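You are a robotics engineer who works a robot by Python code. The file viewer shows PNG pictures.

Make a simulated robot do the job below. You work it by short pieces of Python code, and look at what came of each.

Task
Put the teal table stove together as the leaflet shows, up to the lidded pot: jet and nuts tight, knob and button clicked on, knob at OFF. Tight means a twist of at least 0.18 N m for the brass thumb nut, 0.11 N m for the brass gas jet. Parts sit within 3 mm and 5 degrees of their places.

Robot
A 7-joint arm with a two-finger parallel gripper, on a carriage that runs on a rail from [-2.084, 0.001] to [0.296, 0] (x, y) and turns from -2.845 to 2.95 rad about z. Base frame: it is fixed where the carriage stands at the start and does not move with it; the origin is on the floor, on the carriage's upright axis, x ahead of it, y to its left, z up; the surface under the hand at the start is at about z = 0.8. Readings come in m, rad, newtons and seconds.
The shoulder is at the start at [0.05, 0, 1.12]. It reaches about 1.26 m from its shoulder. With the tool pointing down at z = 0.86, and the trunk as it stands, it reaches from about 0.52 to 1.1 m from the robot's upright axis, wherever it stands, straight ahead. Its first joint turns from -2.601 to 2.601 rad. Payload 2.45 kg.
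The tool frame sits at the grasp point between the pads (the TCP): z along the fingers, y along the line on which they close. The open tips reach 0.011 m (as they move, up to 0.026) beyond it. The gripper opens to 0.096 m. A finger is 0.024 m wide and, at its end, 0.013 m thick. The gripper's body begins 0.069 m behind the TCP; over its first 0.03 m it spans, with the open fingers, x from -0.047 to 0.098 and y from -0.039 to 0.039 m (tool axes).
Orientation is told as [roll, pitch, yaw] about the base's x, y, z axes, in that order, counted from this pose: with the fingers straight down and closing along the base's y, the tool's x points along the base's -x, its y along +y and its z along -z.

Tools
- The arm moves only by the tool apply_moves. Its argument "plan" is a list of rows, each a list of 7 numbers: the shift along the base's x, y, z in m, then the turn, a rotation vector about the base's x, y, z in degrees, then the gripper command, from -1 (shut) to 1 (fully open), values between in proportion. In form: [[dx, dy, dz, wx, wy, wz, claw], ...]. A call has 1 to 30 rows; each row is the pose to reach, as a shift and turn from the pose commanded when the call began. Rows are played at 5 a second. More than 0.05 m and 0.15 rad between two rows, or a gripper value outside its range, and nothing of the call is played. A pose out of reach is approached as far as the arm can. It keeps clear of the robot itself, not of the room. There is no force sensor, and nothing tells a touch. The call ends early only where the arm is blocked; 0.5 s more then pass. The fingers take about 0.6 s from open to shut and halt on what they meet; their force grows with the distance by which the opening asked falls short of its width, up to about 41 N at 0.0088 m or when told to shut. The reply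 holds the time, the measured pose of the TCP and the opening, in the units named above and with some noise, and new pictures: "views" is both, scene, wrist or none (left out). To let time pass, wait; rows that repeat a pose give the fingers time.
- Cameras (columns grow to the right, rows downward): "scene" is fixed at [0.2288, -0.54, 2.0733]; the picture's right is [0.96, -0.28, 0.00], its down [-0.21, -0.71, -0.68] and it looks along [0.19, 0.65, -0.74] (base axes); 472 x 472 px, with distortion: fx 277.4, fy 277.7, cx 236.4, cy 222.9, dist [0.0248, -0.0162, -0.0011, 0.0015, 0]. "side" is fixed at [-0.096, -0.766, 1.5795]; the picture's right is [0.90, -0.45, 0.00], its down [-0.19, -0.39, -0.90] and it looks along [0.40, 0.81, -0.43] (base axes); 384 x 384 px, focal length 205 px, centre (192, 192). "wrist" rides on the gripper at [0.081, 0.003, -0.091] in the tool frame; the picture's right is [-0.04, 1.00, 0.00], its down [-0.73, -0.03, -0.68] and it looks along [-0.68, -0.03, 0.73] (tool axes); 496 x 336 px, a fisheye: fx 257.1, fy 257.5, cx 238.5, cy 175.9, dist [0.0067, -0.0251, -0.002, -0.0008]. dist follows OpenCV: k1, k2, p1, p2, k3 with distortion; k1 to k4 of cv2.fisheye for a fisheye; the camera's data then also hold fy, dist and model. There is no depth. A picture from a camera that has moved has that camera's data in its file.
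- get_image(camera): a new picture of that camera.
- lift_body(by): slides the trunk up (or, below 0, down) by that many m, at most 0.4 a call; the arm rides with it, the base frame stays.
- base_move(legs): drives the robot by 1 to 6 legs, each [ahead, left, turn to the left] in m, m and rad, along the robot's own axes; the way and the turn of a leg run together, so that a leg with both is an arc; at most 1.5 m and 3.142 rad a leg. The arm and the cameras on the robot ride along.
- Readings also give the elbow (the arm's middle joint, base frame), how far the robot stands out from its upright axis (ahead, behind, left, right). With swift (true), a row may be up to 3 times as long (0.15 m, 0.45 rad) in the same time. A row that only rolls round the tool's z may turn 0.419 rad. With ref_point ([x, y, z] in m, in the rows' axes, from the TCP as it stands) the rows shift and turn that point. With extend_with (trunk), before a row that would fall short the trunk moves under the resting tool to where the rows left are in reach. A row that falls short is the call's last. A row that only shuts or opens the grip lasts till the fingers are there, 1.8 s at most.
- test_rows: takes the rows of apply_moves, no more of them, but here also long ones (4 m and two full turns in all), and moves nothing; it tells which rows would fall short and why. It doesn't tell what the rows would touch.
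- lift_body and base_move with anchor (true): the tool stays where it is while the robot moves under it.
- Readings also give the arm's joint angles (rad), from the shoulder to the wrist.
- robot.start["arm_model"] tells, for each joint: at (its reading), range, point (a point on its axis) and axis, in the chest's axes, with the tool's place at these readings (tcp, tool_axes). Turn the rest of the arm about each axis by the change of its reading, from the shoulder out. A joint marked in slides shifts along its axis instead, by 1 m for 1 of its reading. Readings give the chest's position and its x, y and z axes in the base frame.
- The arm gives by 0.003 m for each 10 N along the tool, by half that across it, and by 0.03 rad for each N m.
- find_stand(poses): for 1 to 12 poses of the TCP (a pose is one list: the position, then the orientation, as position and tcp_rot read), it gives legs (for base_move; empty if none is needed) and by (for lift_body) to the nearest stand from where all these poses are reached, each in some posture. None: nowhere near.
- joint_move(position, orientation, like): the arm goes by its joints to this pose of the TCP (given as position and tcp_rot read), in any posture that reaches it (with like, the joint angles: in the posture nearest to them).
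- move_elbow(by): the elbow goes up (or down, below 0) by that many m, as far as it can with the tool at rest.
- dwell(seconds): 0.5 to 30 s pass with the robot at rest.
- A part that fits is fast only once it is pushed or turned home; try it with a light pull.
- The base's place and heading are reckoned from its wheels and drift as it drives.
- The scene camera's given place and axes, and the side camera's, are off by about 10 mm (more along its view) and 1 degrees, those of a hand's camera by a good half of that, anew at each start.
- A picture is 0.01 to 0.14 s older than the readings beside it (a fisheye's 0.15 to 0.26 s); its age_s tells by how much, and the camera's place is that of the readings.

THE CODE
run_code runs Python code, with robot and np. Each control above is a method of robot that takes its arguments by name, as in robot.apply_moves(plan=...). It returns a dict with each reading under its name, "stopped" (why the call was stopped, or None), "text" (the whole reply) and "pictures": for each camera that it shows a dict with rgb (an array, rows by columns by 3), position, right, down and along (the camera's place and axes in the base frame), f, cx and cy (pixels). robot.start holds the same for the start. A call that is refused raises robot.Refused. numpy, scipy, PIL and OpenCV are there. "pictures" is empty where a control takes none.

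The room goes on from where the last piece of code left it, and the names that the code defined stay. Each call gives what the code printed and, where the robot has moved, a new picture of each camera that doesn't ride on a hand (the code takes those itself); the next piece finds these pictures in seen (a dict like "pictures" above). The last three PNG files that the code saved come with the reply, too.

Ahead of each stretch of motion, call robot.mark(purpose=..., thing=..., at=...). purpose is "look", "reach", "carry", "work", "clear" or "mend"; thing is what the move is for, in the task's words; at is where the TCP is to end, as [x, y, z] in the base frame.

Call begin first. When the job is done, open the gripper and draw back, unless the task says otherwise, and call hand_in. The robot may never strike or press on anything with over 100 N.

Request:
begin()

```text
The code runs in /workdir/runs/start0.
time_s: 0.0
position: [0.8431, 0.3523, 1.1196]
tcp_rot: [0.001, -0.001, -0.001]
grip_width: 0.0958
joint angles: [-0.419, 1.815, 0.227, 0.206, 0.0, -1.815, 0.419]
elbow: [0.7541, 0.3119, 1.3128]
trunk travel left (down, up): [-0.625, 0.085]
robot x, y, heading: [-0.0003, 0.0016, -0.001]
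stands out: [0.891, 2.294, 0.422, 0.219]
chest position: [0.0002, -0.0005, 1.1211]
chest axes: [[1.0, 0.0, 0.0], [0.0, 1.0, 0.0], [0.0, 0.0, 1.0]]
at 0 s; pictures: scene, side
```

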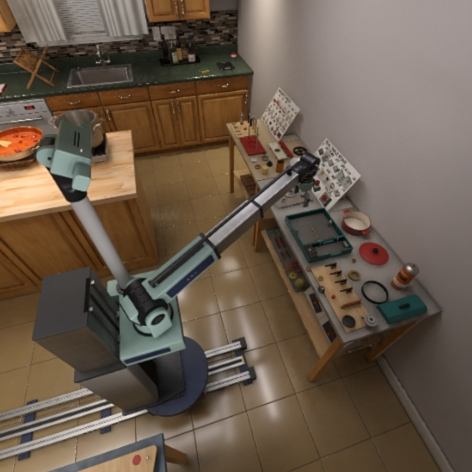

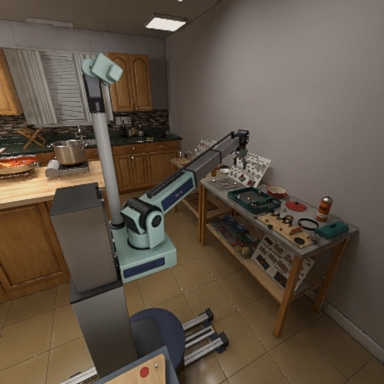

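```python
import numpy as np, cv2, json
from PIL import Image
print(robot.start.keys())
print(robot.start['text'])
print(robot.start['arm_model'])
r=robot.get_image(camera='wrist')
print(r['text'])
p=r['pictures']['wrist']
print({k:v for k,v in p.items() if k!='rgb'})
Image.fromarray(p['rgb']).resize((1488,1008),Image.LANCZOS).save('w0.png')
s=robot.start['pictures']['scene']
print({k:v for k,v in s.items() if k!='rgb'})
Image.fromarray(s['rgb'][130:370,240:460]).resize((1100,1200),Image.LANCZOS).save('s0.png')
s=robot.start['pictures']['side']
Image.fromarray(s['rgb'][120:320,180:370]).resize((1140,1200),Image.LANCZOS).save('d0.png')
print([m for m in dir(robot) if not m.startswith('_')])
```

```text
dict_keys(['stopped', 'text', 'time_s', 'position', 'tcp_rot', 'grip_width', 'joint angles', 'elbow', 'trunk travel left (down, up)', 'robot x, y, heading', 'stands out', 'chest position', 'chest axes', 'pictures', 'arm_model'])
time_s: 0.0
position: [0.8431, 0.3523, 1.1196]
tcp_rot: [0.001, -0.001, -0.001]
grip_width: 0.0958
joint angles: [-0.419, 1.815, 0.227, 0.206, 0.0, -1.815, 0.419]
elbow: [0.7541, 0.3119, 1.3128]
trunk travel left (down, up): [-0.625, 0.085]
robot x, y, heading: [-0.0003, 0.0016, -0.001]
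stands out: [0.891, 2.294, 0.422, 0.219]
chest position: [0.0002, -0.0005, 1.1211]
chest axes: [[1.0, 0.0, 0.0], [0.0, 1.0, 0.0], [0.0, 0.0, 1.0]]
{'at': [-0.41836, 1.81514, 0.22742, 0.20647, 0.0, -1.81514, 0.41836], 'range': [[-2.56563, 2.56563], [0.66323, 2.40855], [0.0, 0.29671], [0.0, 0.29671], [-2.86234, 2.86234], [-2.00713, 2.00713], [-3.00197, 3.00197]], 'point': [[0.05, 0.0, -0.13], [0.05, 0.0, 0.0], [0.5531, 0.2237, 0.1373], [0.7539, 0.313, 0.1921], [0.7539, 0.313, 0.1921], [0.8425, 0.3524, 0.2163], [0.8425, 0.3524, 0.1513]], 'axis': [[0.0, 0.0, -1.0], [0.4063, -0.9138, 0.0], [0.8866, 0.3942, 0.2419], [0.8866, 0.3942, 0.2419], [0.8866, 0.3942, 0.2419], [0.4063, -0.9138, 0.0001], [0.0001, 0.0, -1.0]], 'slides': [False, False, True, True, False, False, False], 'tcp': [0.8426, 0.3524, -0.0003], 'tool_axes': [[-1.0, 0.0001, -0.0001], [0.0001, 1.0, 0.0], [0.0001, 0.0, -1.0]]}
taken
{'position': array([0.7605, 0.357 , 1.2099]), 'right': array([ 4.190e-02,  9.991e-01, -5.000e-04]), 'down': array([ 0.7332, -0.0304,  0.6792]), 'along': array([ 0.6787, -0.0288, -0.7339]), 'f': 257.1, 'cx': 238.5, 'cy': 175.9, 'fy': 257.5, 'dist': array([ 0.0067, -0.0251, -0.002 , -0.0008]), 'model': 'fisheye', 'age_s': 0.196}
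{'position': array([ 0.2288, -0.54  ,  2.0733]), 'right': array([ 0.9593, -0.2823,  0.    ]), 'down': array([-0.2082, -0.7076, -0.6753]), 'along': array([ 0.1906,  0.6478, -0.7376]), 'f': 277.4, 'cx': 236.4, 'cy': 222.9, 'fy': 277.7, 'dist': array([ 0.0248, -0.0162, -0.0011,  0.0015,  0.    ]), 'model': 'radial', 'age_s': 0.108}
['Refused', 'start']
at 0 s; pictures: w0.png, s0.png, d0.png
```

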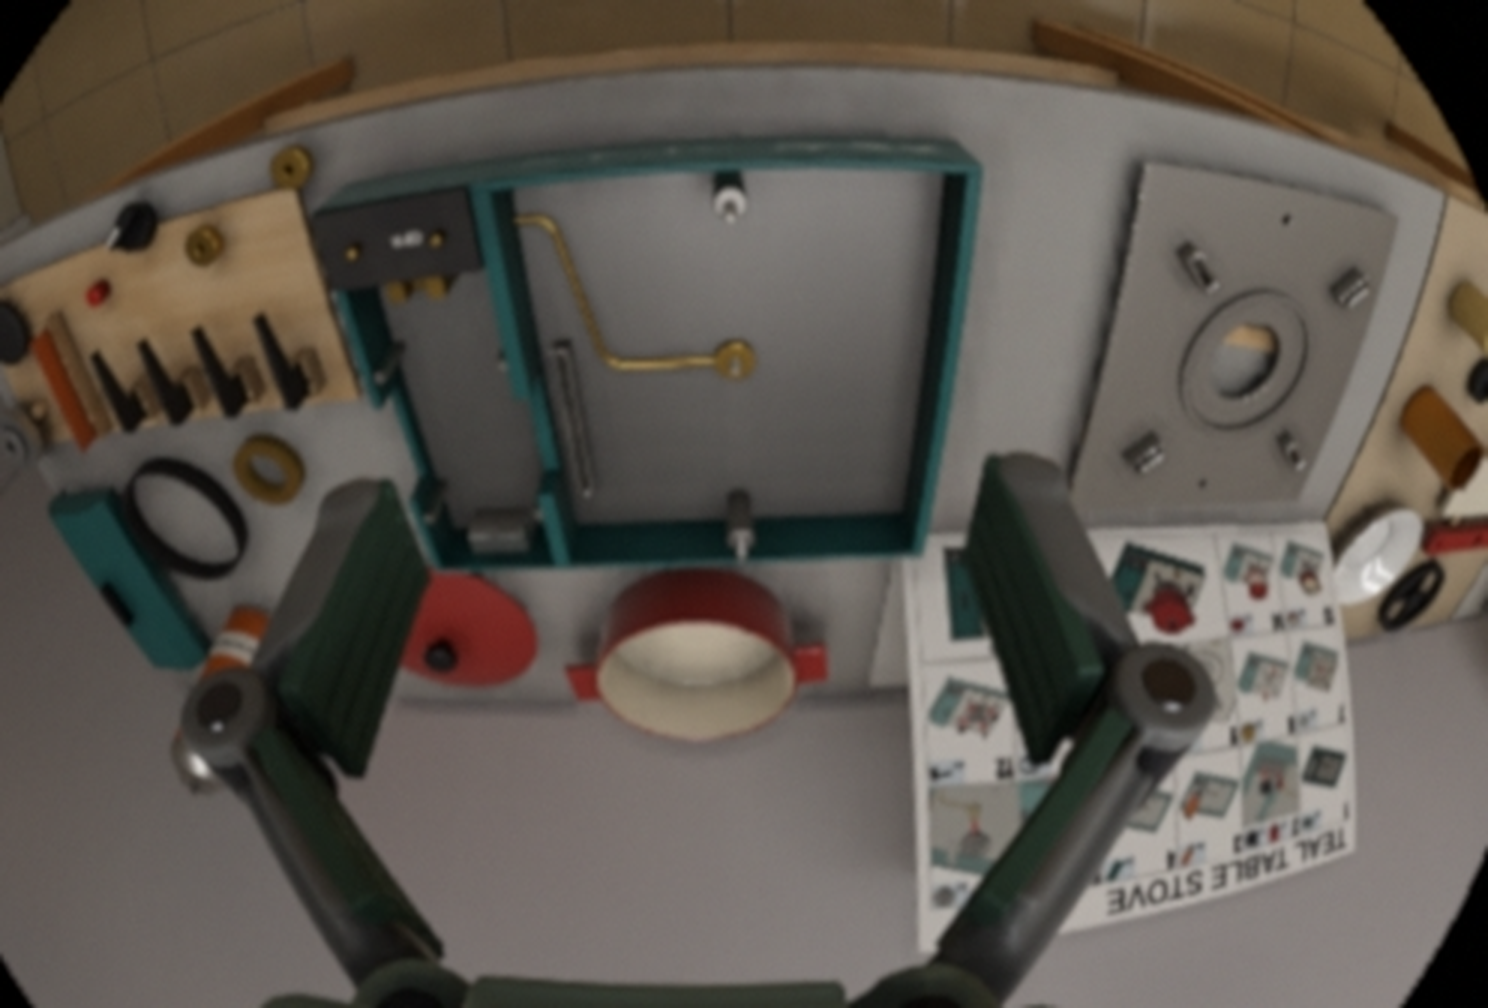

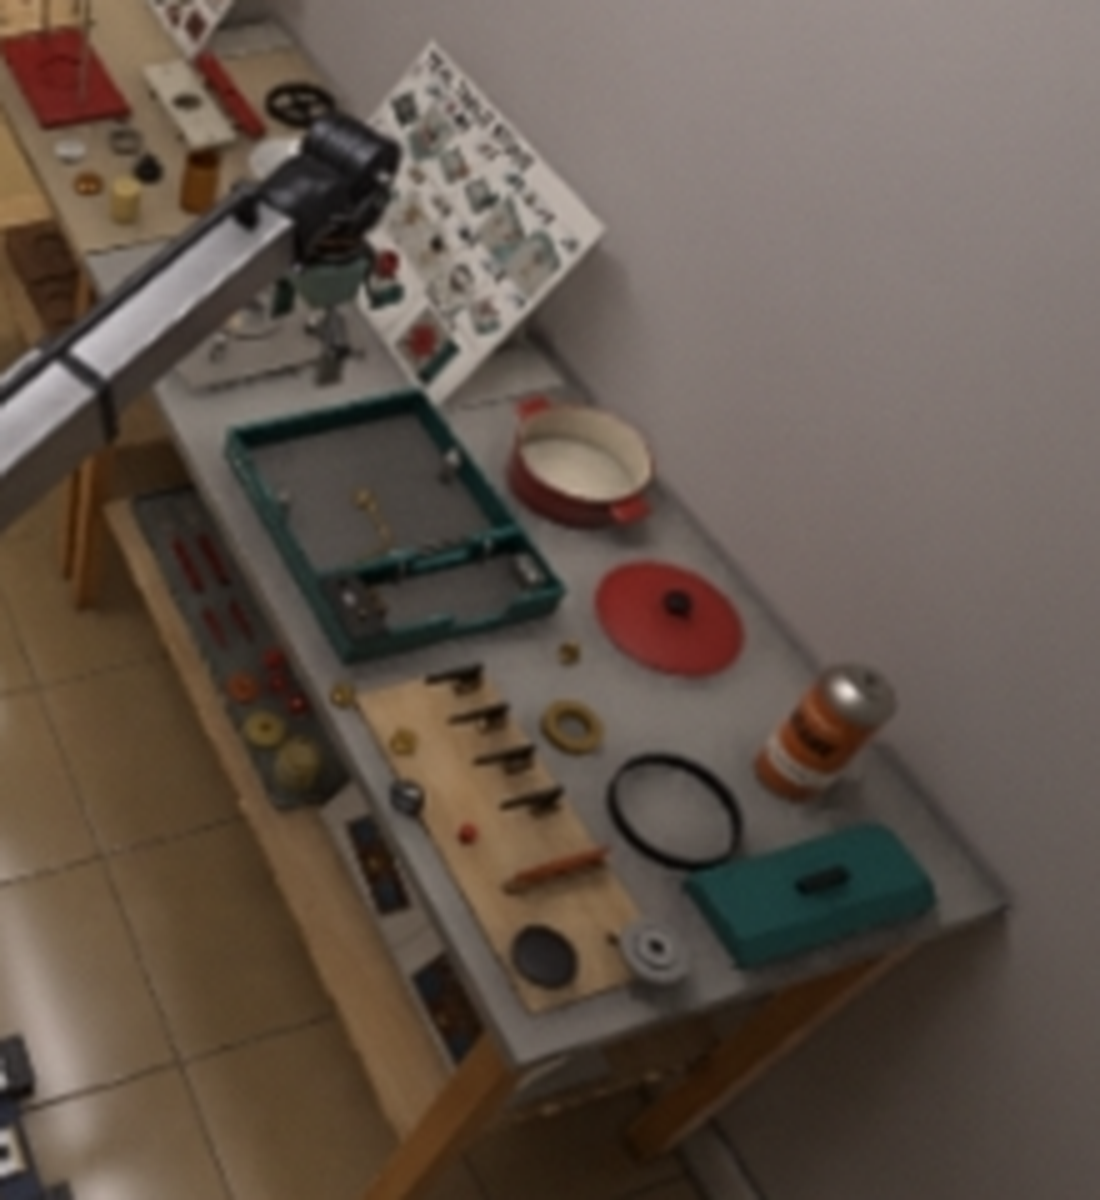

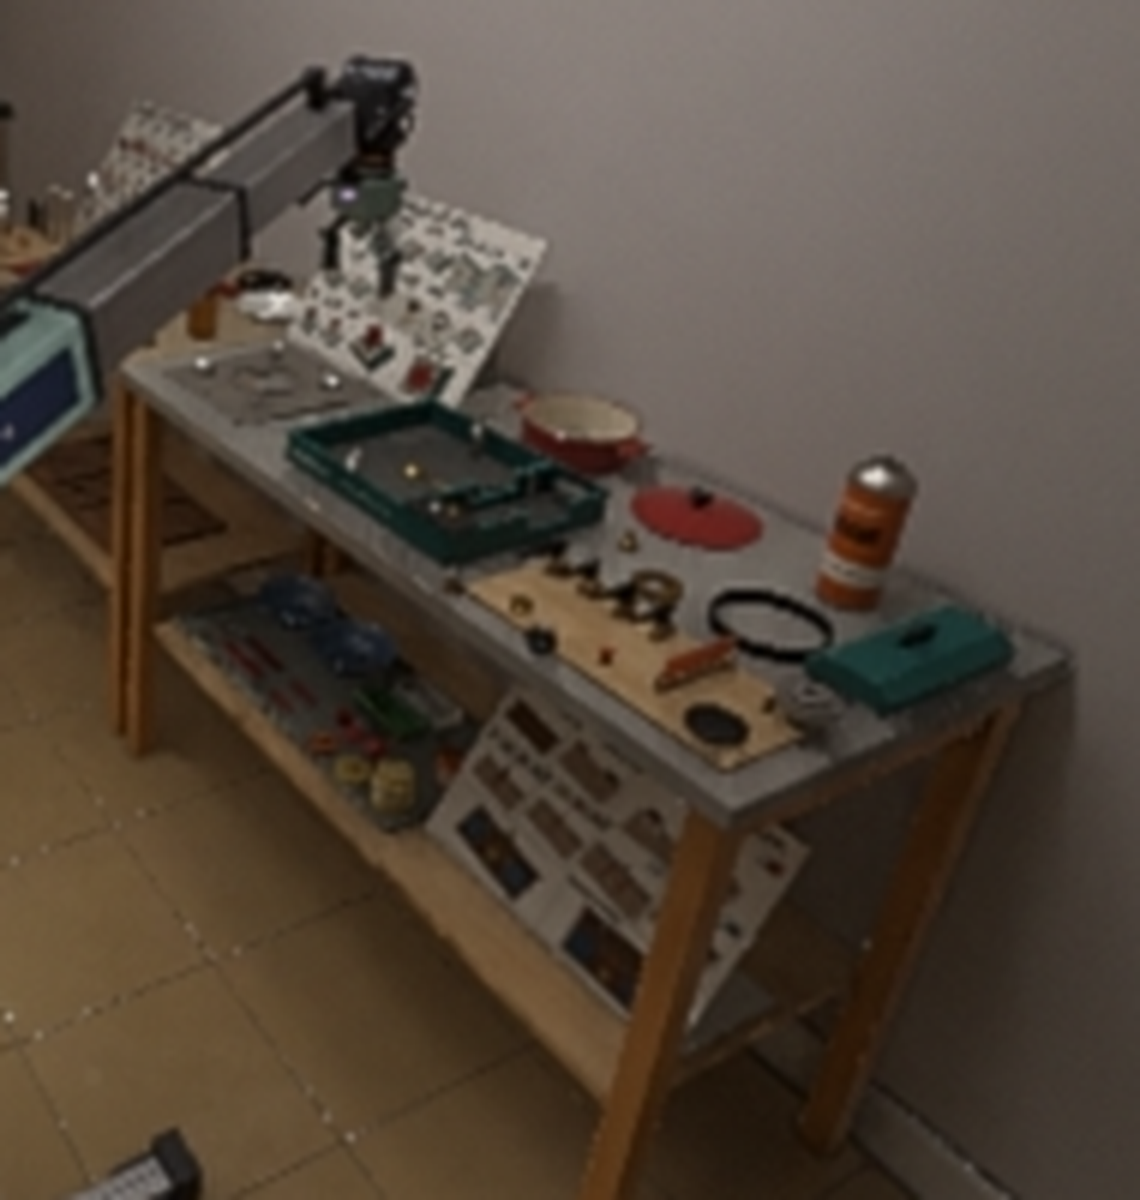

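```python
from scipy.spatial.transform import Rotation as Rot
import pickle, time
def camR(p):
    R=np.array([p['right'],p['down'],p['along']],float)  # rows
    U,S,Vt=np.linalg.svd(R); return U@Vt
def proj(p,P):
    P=np.asarray(P,float); sh=P.shape[:-1]
    X=(P.reshape(-1,3)-np.asarray(p['position']))@camR(p).T
    fx=p['f']; fy=p.get('fy',fx); d=p.get('dist',None); m=p.get('model',None)
    if m=='fisheye':
        r=np.hypot(X[:,0],X[:,1])+1e-12; th=np.arctan2(r,X[:,2])
        td=th*(1+d[0]*th**2+d[1]*th**4+d[2]*th**6+d[3]*th**8)
        td=np.where(th>1.45,10,td)
        u=td*X[:,0]/r; v=td*X[:,1]/r
    else:
        u=X[:,0]/X[:,2]; v=X[:,1]/X[:,2]
        if d is not None:
            r2=u*u+v*v; k=1+d[0]*r2+d[1]*r2**2+d[4]*r2**3
            u,v=u*k+2*d[2]*u*v+d[3]*(r2+2*u*u), v*k+d[2]*(r2+2*v*v)+2*d[3]*u*v
    return np.stack([fx*u+p['cx'],fy*v+p['cy']],-1).reshape(sh+(2,))
def ray(p,uv):
    uv=np.asarray(uv,float); sh=uv.shape[:-1]; uv=uv.reshape(-1,2)
    fx=p['f']; fy=p.get('fy',fx); d=p.get('dist',None); m=p.get('model',None)
    x=(uv[:,0]-p['cx'])/fx; y=(uv[:,1]-p['cy'])/fy
    if m=='fisheye':
        td=np.hypot(x,y)+1e-12; th=td.copy()
        for _ in range(20):
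            f=th*(1+d[0]*th**2+d[1]*th**4+d[2]*th**6+d[3]*th**8)-td
            th=th-f/(1+3*d[0]*th**2+5*d[1]*th**4+7*d[2]*th**6+9*d[3]*th**8)
        D=np.stack([np.sin(th)*x/td,np.sin(th)*y/td,np.cos(th)],-1)
    else:
        u,v=x.copy(),y.copy()
        if d is not None:
            for _ in range(20):
                r2=u*u+v*v; k=1+d[0]*r2+d[1]*r2**2+d[4]*r2**3
                u,v=(x-(2*d[2]*u*v+d[3]*(r2+2*u*u)))/k,(y-(d[2]*(r2+2*v*v)+2*d[3]*u*v))/k
        D=np.stack([u,v,np.ones_like(u)],-1); D/=np.linalg.norm(D,axis=1)[:,None]
    return (D@camR(p)).reshape(sh+(3,))
def onz(p,uv,z):
    D=ray(p,uv); o=np.asarray(p['position']); t=(z-o[2])/D[...,2]
    return o+D*t[...,None]
def tri(obs):
    A=np.zeros((3,3)); b=np.zeros(3)
    for p,uv in obs:
        D=ray(p,uv); M=np.eye(3)-np.outer(D,D); A+=M; b+=M@np.asarray(p['position'])
    X=np.linalg.solve(A,b)
    return X,[np.round(proj(p,X)-np.asarray(uv),1).tolist() for p,uv in obs]
def grab(cam='wrist',n=6):
    ps=[robot.get_image(camera=cam)['pictures'][cam] for _ in range(n)]
    p=dict(ps[-1]); p['rgb']=np.mean([q['rgb'].astype(np.float32) for q in ps],0)
    for k in ['position','right','down','along']:
        p[k]=np.mean([np.asarray(q[k]) for q in ps],0)
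    p['all']=[(q['position'],q['along']) for q in ps]
    return p
def save(a,name,g=1.0):
    a=np.clip(np.asarray(a,np.float32),0,255)
    if g!=1.0: a=255*(a/255)**g
    Image.fromarray(a.astype(np.uint8)).save(name)
W0=grab('wrist',8); S0=grab('scene',8); D0=grab('side',8)
for a in W0['all']: print(a)
print({k:v for k,v in D0.items() if k not in('rgb','all')})
np.set_printoptions(precision=4,suppress=True,linewidth=160)
def sc(u,v): return ((u+.5)/5-.5+240,(v+.5)/5-.5+130)
def sd(u,v): return ((u+.5)/6-.5+180,(v+.5)/6-.5+120)
def w3(u,v): return ((u+.5)/3-.5,(v+.5)/3-.5)
print(tri([(S0,sc(605,228)),(D0,sd(548,243)),(W0,w3(922,950))]))
print(tri([(S0,sc(432,40)),(W0,w3(1355,852))]))
print(tri([(S0,sc(678,602)),(D0,sd(700,497)),(W0,w3(440,657))]))
print(tri([(S0,sc(230,432)),(D0,sd(290,432)),(W0,w3(978,163))]))
print(onz(W0,w3(1325,523),0.81),onz(W0,w3(903,535),0.81))
```

```text
(array([0.7605, 0.357 , 1.2099]), array([ 0.6787, -0.0288, -0.7339]))
(array([0.7605, 0.357 , 1.2099]), array([ 0.6787, -0.0288, -0.7339]))
(array([0.7605, 0.357 , 1.2099]), array([ 0.6787, -0.0288, -0.7339]))
(array([0.7605, 0.357 , 1.2099]), array([ 0.6787, -0.0288, -0.7339]))
(array([0.7605, 0.357 , 1.2099]), array([ 0.6787, -0.0288, -0.7339]))
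(array([0.7605, 0.357 , 1.2099]), array([ 0.6787, -0.0288, -0.7339]))
(array([0.7605, 0.357 , 1.2099]), array([ 0.6787, -0.0288, -0.7339]))
(array([0.7605, 0.357 , 1.2099]), array([ 0.6787, -0.0288, -0.7339]))
{'position': array([-0.096 , -0.766 ,  1.5795]), 'right': array([ 0.8955, -0.445 ,  0.    ]), 'down': array([-0.1916, -0.3856, -0.9025]), 'along': array([ 0.4016,  0.8082, -0.4306]), 'f': 205.2, 'cx': 192.0, 'cy': 192.0, 'age_s': 0.109}
(array([1.2767, 0.4771, 1.071 ]), [[1.4, 2.0], [-0.8, -0.9], [2.2, -0.2]])
(array([1.2878, 0.8979, 1.0738]), [[1.5, 1.2], [4.0, -0.6]])
(array([1.2202, 0.1183, 0.8456]), [[1.8, 1.6], [-0.9, -1.3], [0.9, -2.4]])
(array([0.8527, 0.4839, 0.8544]), [[1.9, 1.7], [-0.6, -0.7], [4.8, -3.2]])
[1.1461 0.8903 0.81  ] [1.1421 0.4763 0.81  ]
at 0 s; pictures: none, as the robot has not moved
```

```python
def sample(p,P):
    uv=proj(p,P).astype(np.float32)
    return cv2.remap(np.asarray(p['rgb'],np.float32),uv[...,0],uv[...,1],cv2.INTER_CUBIC,borderValue=0)
def top(p,x0,x1,y0,y1,z,res=0.001,grid=0.05,g=0.8):
    # picture: up = +x, left = +y
    xs=np.arange(x1,x0,-res); ys=np.arange(y1,y0,-res)
    X,Y=np.meshgrid(xs,ys,indexing='ij')
    im=sample(p,np.stack([X,Y,np.full_like(X,z)],-1))
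    im=(255*(np.clip(im,0,255)/255)**g).astype(np.uint8).copy()
    if grid:
        for x in np.arange(np.ceil(x0/grid-1e-6)*grid,x1,grid):
            r=int(round((x1-x)/res)); cv2.line(im,(0,r),(12,r),(255,255,0),1); cv2.putText(im,'%.3f'%x,(14,r+4),0,0.4,(255,255,0),1)
            for y in np.arange(np.ceil(y0/grid-1e-6)*grid,y1,grid):
                c=int(round((y1-y)/res)); cv2.drawMarker(im,(c,r),(0,255,255),cv2.MARKER_CROSS,5,1)
        for y in np.arange(np.ceil(y0/grid-1e-6)*grid,y1,grid):
            c=int(round((y1-y)/res)); cv2.line(im,(c,0),(c,12),(255,255,0),1); cv2.putText(im,'%.3f'%y,(c-20,24),0,0.4,(255,255,0),1)
    return im
def quad(p,tl,tr,bl,W=1500):
    tl,tr,bl=map(np.array,(tl,tr,bl)); H=int(W*np.linalg.norm(bl-tl)/np.linalg.norm(tr-tl))
    a,b=np.meshgrid(np.linspace(0,1,W),np.linspace(0,1,H))
    return sample(p,tl+a[...,None]*(tr-tl)+b[...,None]*(bl-tl))
save(top(W0,0.75,1.4,-0.45,0.95,0.8,0.0009),'t0.png')
save(top(S0,0.75,1.4,-0.45,0.95,0.8,0.0009),'t1.png')
save(quad(W0,[1.29,0.91,1.09],[1.29,0.46,1.09],[1.135,0.91,0.795]),'l0.png',0.8)
```

```text
at 0 s; pictures: t0.png, t1.png, l0.png
```

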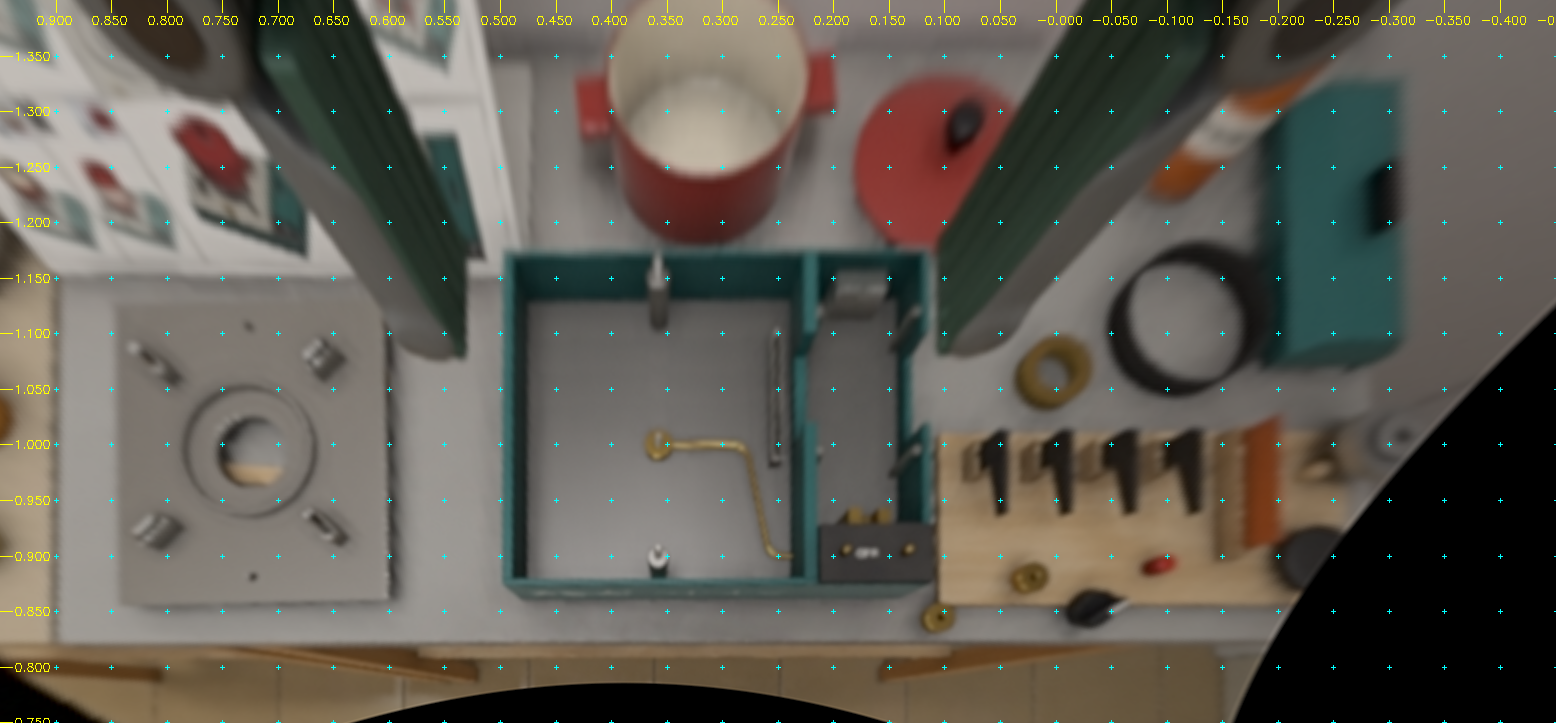

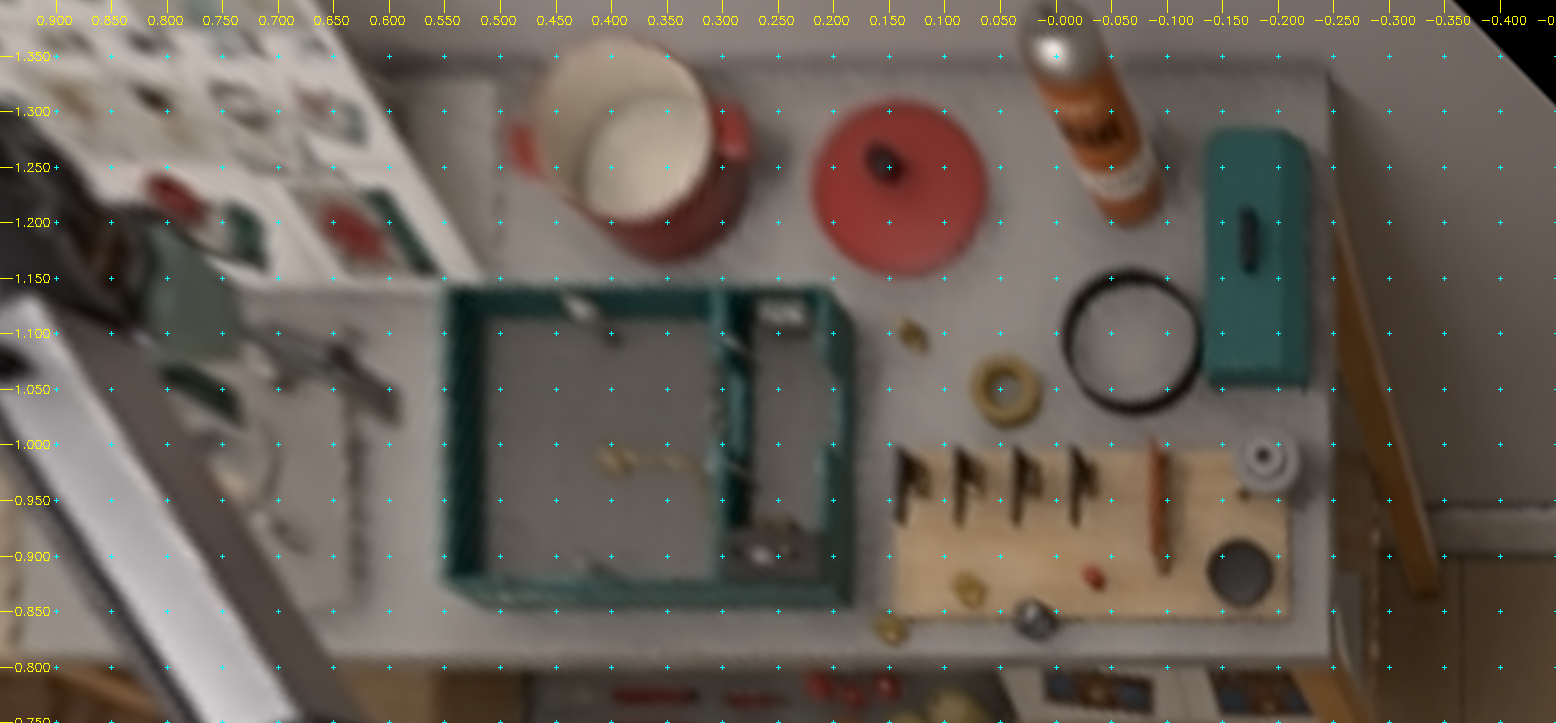

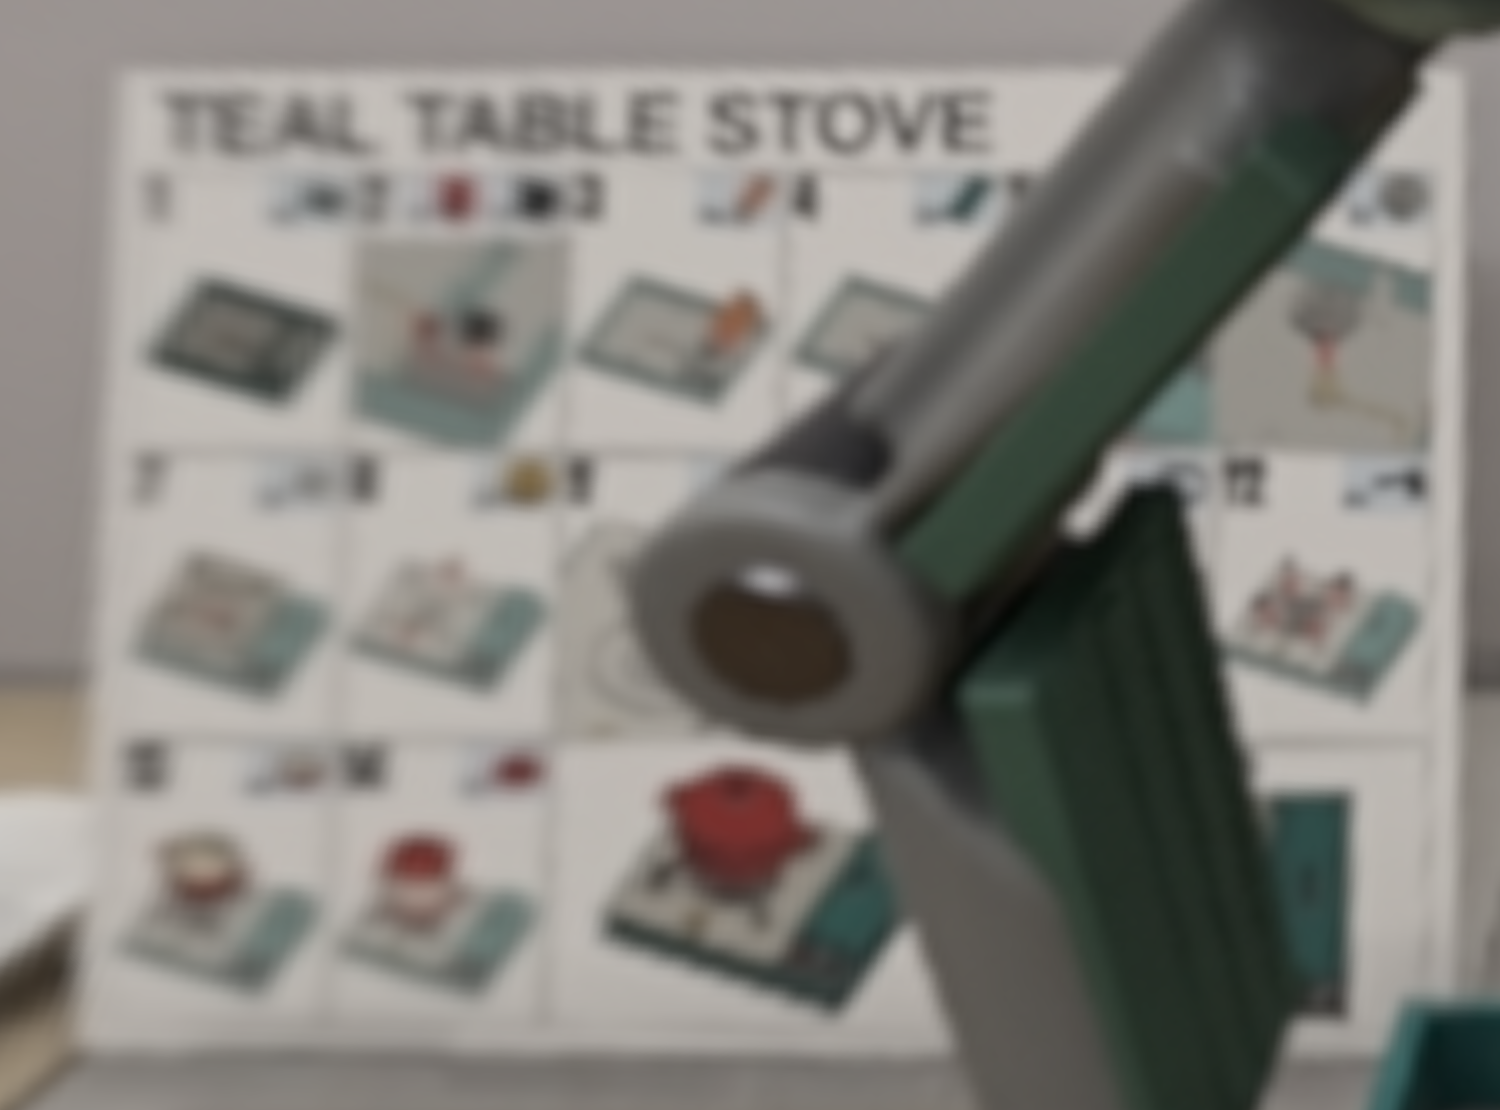

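```python
R0=np.diag([-1.,1.,-1.])
def RT(roll=0,pitch=0,yaw=0):  # degrees -> tool matrix
    return Rot.from_euler('xyz',[roll,pitch,yaw],degrees=True).as_matrix()@R0
def Rread(r): return Rot.from_euler('xyz',r['tcp_rot']).as_matrix()@R0
def eul(R): return Rot.from_matrix(R@R0).as_euler('xyz',degrees=True)
class St: pass
st=St(); st.g=1.0; st.log=[]
def sync(r):
    st.p=np.array(r['position'],float); st.R=Rread(r); st.r=r
def show(r):
    print('t',r['time_s'],'pos',np.array(r['position']),'rot',np.round(np.degrees(r['tcp_rot']),2),'grip',r['grip_width'],'q',r['joint angles'],'stopped',r['stopped'])
robot.mark(purpose='look',thing='leaflet',at=[1.123,0.352,1.12])
r=robot.base_move(legs=[[0.28,0,0]])
print(r['text']); sync(r)
W1=grab('wrist',6)
print(W1['position'],W1['along'])
save(top(W1,0.75,1.4,-0.45,0.95,0.8,0.0009),'t0.png')
save(cv2.resize(W1['rgb'][::-1,::-1],None,fx=3,fy=3,interpolation=cv2.INTER_CUBIC),'w.png',0.8)
```

```text
time_s: 1.8
position: [1.1242, 0.3524, 1.1179]
tcp_rot: [0.001, 0.0, -0.001]
grip_width: 0.0958
joint angles: [-0.419, 1.815, 0.227, 0.206, 0.0, -1.817, 0.419]
elbow: [1.0329, 0.3147, 1.3119]
trunk travel left (down, up): [-0.625, 0.085]
robot x, y, heading: [0.2789, 0.0022, -0.001]
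stands out: [0.893, 2.574, 0.422, 0.219]
chest position: [0.2798, -0.0003, 1.12]
chest axes: [[1.0, 0.0, -0.001], [0.0, 1.0, 0.0], [0.001, 0.0, 1.0]]
[1.0426 0.3573 1.2098] [ 0.6771 -0.0289 -0.7353]
at 2 s; pictures: scene, side, t0.png, w.png
```

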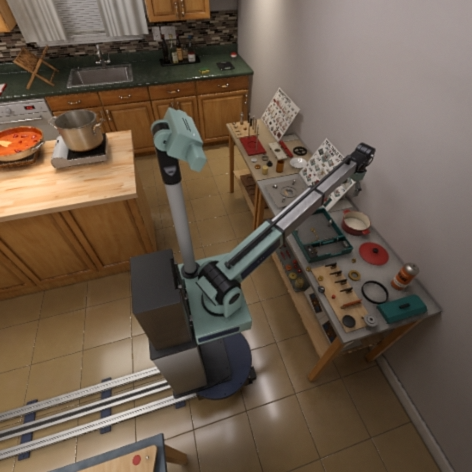

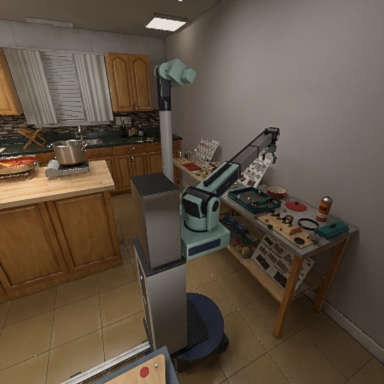

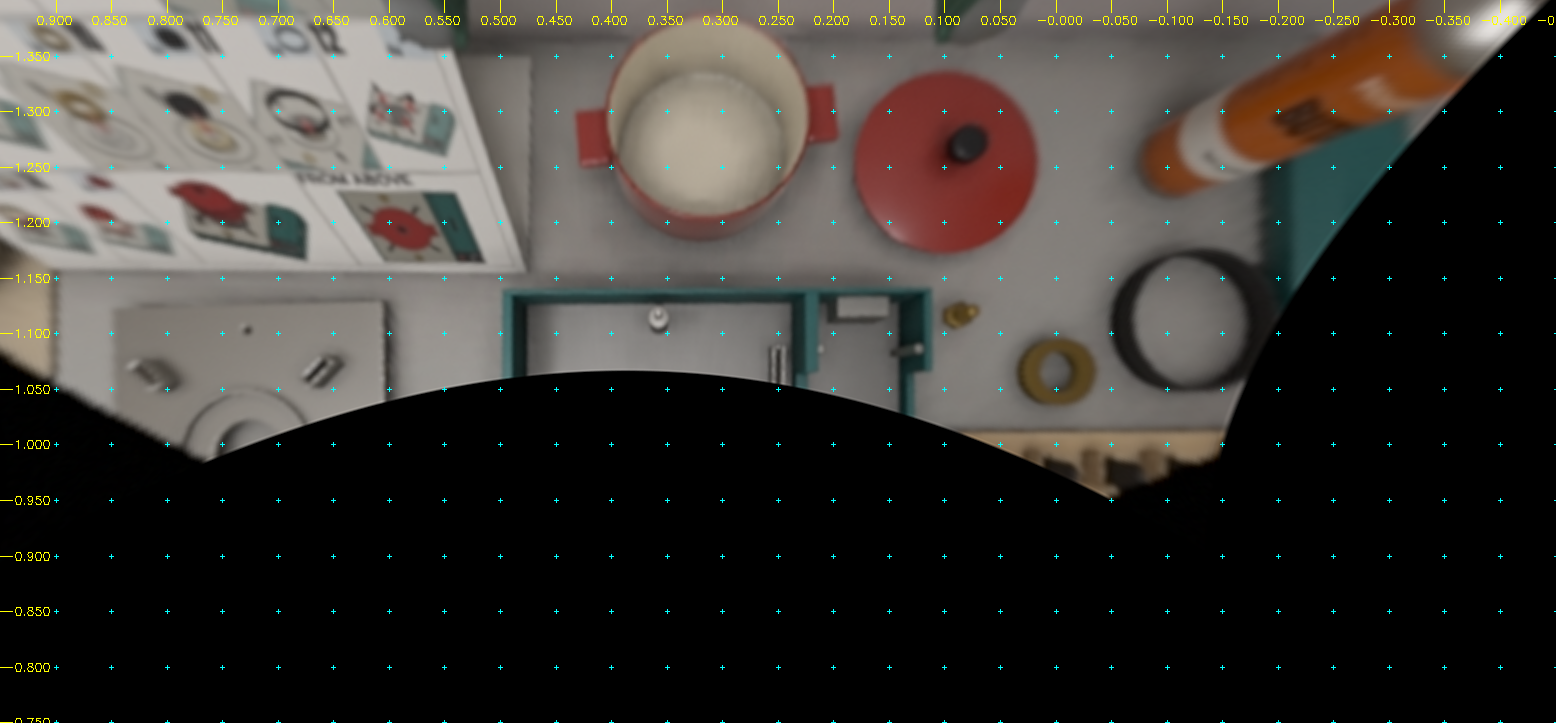

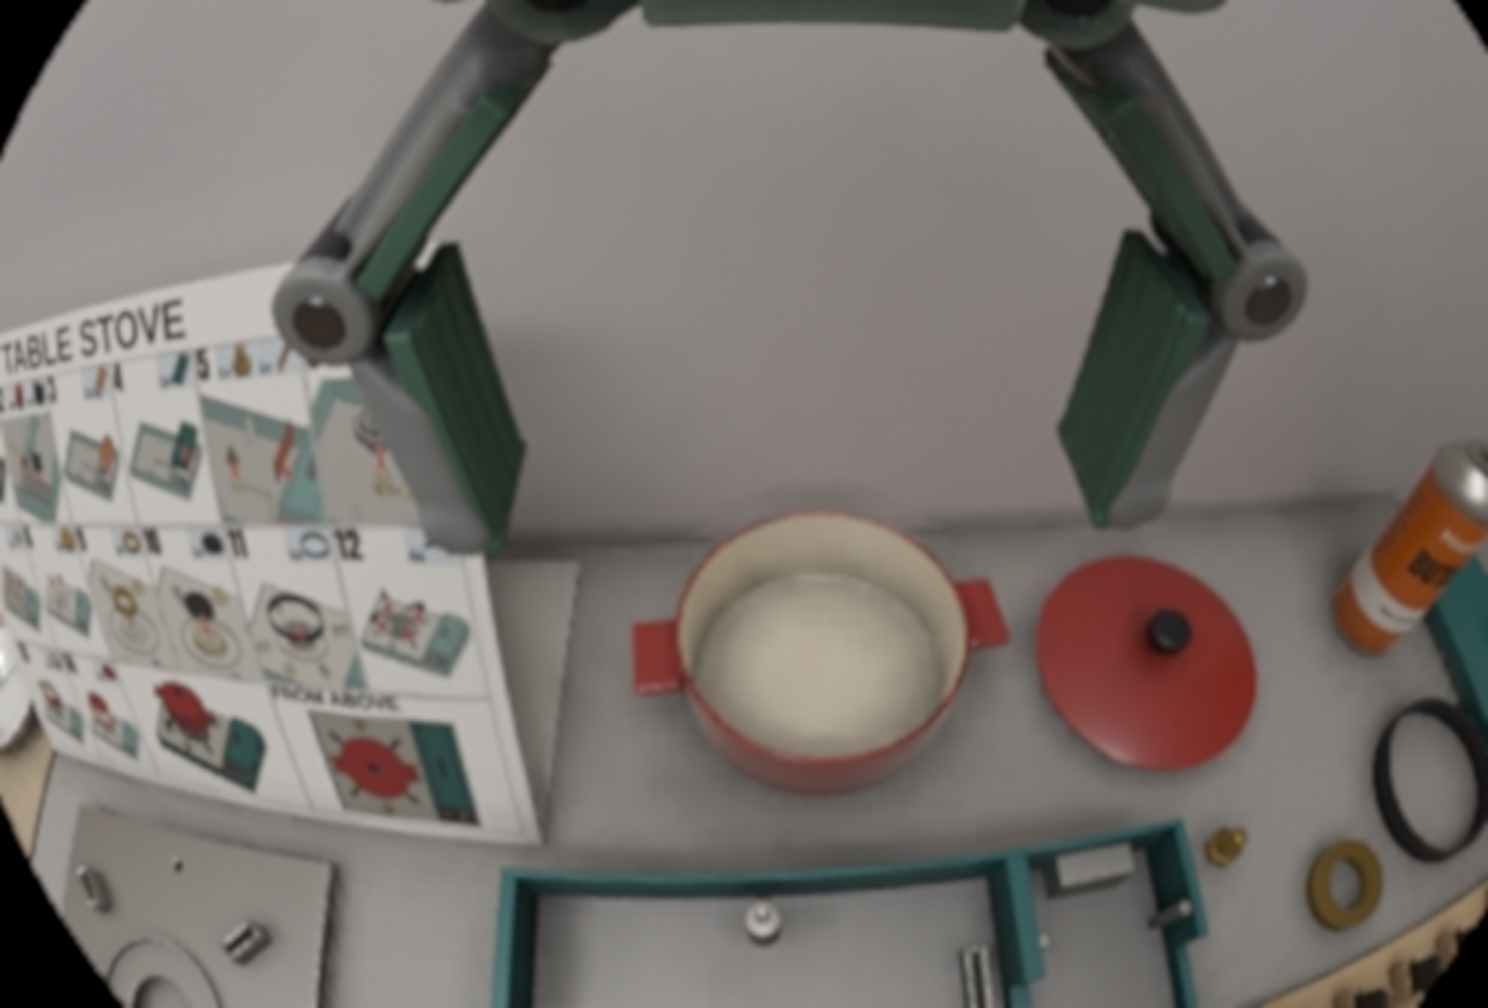

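```python
def wf(u,v): # from the flipped 3x picture
    return (495-((u+.5)/3-.5),335-((v+.5)/3-.5))
print(tri([(W0,w3(903,535)),(W1,wf(541,842))]))
print(tri([(W0,w3(1202,483)),(W1,wf(178,865))]))
print(tri([(W0,w3(1110,902)),(W1,wf(185,320))]))
print(tri([(W0,w3(440,657)),(W1,wf(1169,629))]))
print(tri([(W0,w3(922,553)),(W1,wf(504,871))]))
from scipy.spatial.transform import Slerp
def rows_for(wps,step=0.04,ang=0.13,p0=None,R_0=None,g0=None):
    """wps: list of (p,R,g[,step]); straight segments between them"""
    p0=st.p if p0 is None else p0; R_0=st.R if R_0 is None else R_0; g=st.g if g0 is None else g0
    out=[]; pa,Ra=p0,R_0
    for w in wps:
        pb=pa if w[0] is None else np.array(w[0],float); Rb=Ra if w[1] is None else w[1]; gb=g if w[2] is None else w[2]
        s=w[3] if len(w)>3 else step
        rv=Rot.from_matrix(Rb@Ra.T).as_rotvec()
        n=max(1,int(np.ceil(max(np.linalg.norm(pb-pa)/s,np.linalg.norm(rv)/ang)-1e-6)))
        for i in range(1,n+1):
            t=i/n; out.append((pa+(pb-pa)*t,Rot.from_rotvec(rv*t).as_matrix()@Ra,g+(gb-g)*t))
        pa,Ra,g=pb,Rb,gb
    return out
def toplan(rows):
    return [list(map(float,np.r_[p-st.p,np.degrees(Rot.from_matrix(R@st.R.T).as_rotvec()),np.clip(g,-1,1)])) for p,R,g in rows]
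def play(rows,**kw):
    for i in range(0,len(rows),30):
        ch=rows[i:i+30]
        r=robot.apply_moves(plan=toplan(ch),views='none',**kw)
        st.r=r; st.p,st.R,st.g=ch[-1][0].copy(),ch[-1][1].copy(),ch[-1][2]
        st.log.append((st.p.copy(),st.R.copy(),st.g,r))
        e=np.array(r['position'])-st.p; er=np.degrees(Rot.from_matrix(Rread(r)@st.R.T).as_rotvec())
        print('t',r['time_s'],'cmd',st.p,'err mm',np.round(e*1000,1),'deg',np.round(er,2),'grip',r['grip_width'],'q',r['joint angles'],'STOP '+str(r['stopped']) if r['stopped'] else '')
        if r['stopped'] or 'short' in r['text']:
            print(r['text']); return r
    return r
def go(*wps,**kw):
    k={a:kw.pop(a) for a in ('step','ang') if a in kw}
    return play(rows_for(wps,**k),**kw)
def test(*poses):
    r=robot.test_rows(plan=toplan([(np.array(p,float),R,1.0) for p,R in poses])); print(r['text'])
CAMT=np.array([0.081,0.003,-0.091])
def tcp_for_cam(C,R): return np.array(C)-R@CAMT
def gw(w): return 2*w/0.096-1
Ra=RT(0,-15,0); pa=tcp_for_cam([1.068,0.56,1.044],Ra)
Rb=RT(0,-15,8); pb=tcp_for_cam([1.068,0.67,1.044],Rb)
Rc=RT(0,-20,22); pc=tcp_for_cam([1.06,0.76,1.04],Rc)
print(pa,pb,pc)
test((pa,Ra),(pb,Rb),(pc,Rc))
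```

```text
(array([1.1586, 0.4802, 0.7924]), [[-0.5, -0.1], [0.7, 0.1]])
(array([1.1029, 0.7229, 0.8045]), [[0.2, 0.1], [-0.2, -0.1]])
(array([1.3095, 0.6331, 1.0464]), [[-0.1, -0.1], [0.2, 0.2]])
(array([1.2582, 0.0968, 0.824 ]), [[-0.4, 0.2], [0.6, -0.3]])
(array([1.1279, 0.4819, 0.8433]), [[-0.0, -0.0], [0.1, 0.0]])
[1.1698 0.557  0.9771] [1.1692 0.6812 0.9771] [1.1606 0.7974 0.9822]
would fall short: row 3 (row 3: joint 3, 4 at its end (1 is at the shoulder); short by 0.069 m and 0.157 rad; no clear posture reaches the last pose from here; with extend_with the robot looks for a place from which the rows are in reach)
at 2 s; pictures: scene, side
```

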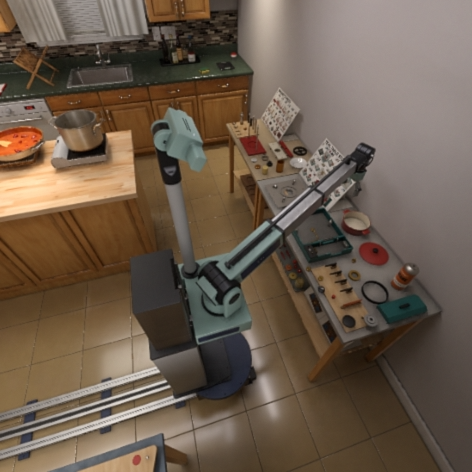

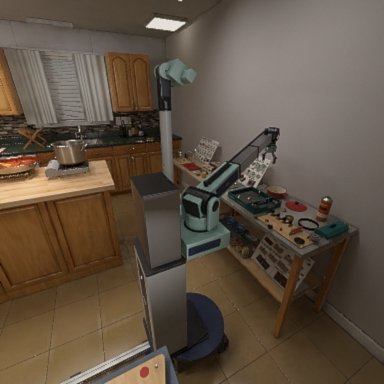

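```python
Ra=RT(0,-18,0); pa=tcp_for_cam([1.098,0.575,1.03],Ra)
Rc=RT(0,-25,24); pc=tcp_for_cam([1.09,0.70,1.03],Rc)
print(pa,pc)
test((pa,Ra),(pc,Rc))
robot.mark(purpose='look',thing='leaflet',at=pa.tolist())
r=go(([1.15,0.48,1.02],RT(0,-11,0),1),(pa,Ra,1))
W2=grab('wrist',8)
def fl(p,s=3): return cv2.resize(p['rgb'][::-1,::-1],None,fx=s,fy=s,interpolation=cv2.INTER_CUBIC)
save(fl(W2),'w.png',0.8)
def lp(y,z): return [1.1586+(z-0.7924)*0.594,y,z]
save(quad(W2,lp(0.72,1.04),lp(0.48,1.04),lp(0.72,0.79),1200),'l.png',0.9)
```

```text
[1.2032 0.572  0.9685] [1.1934 0.7428 0.9818]
every row is in reach
t 4.0 cmd [1.2032 0.572  0.9685] err mm [ 0.5 -0.1  1. ] deg [-0.16  0.18 -0.22] grip 0.0958 q [-0.616, 1.627, 0.276, 0.257, -0.185, -1.377, 0.634]
at 4 s; pictures: scene, side, w.png, l.png
```

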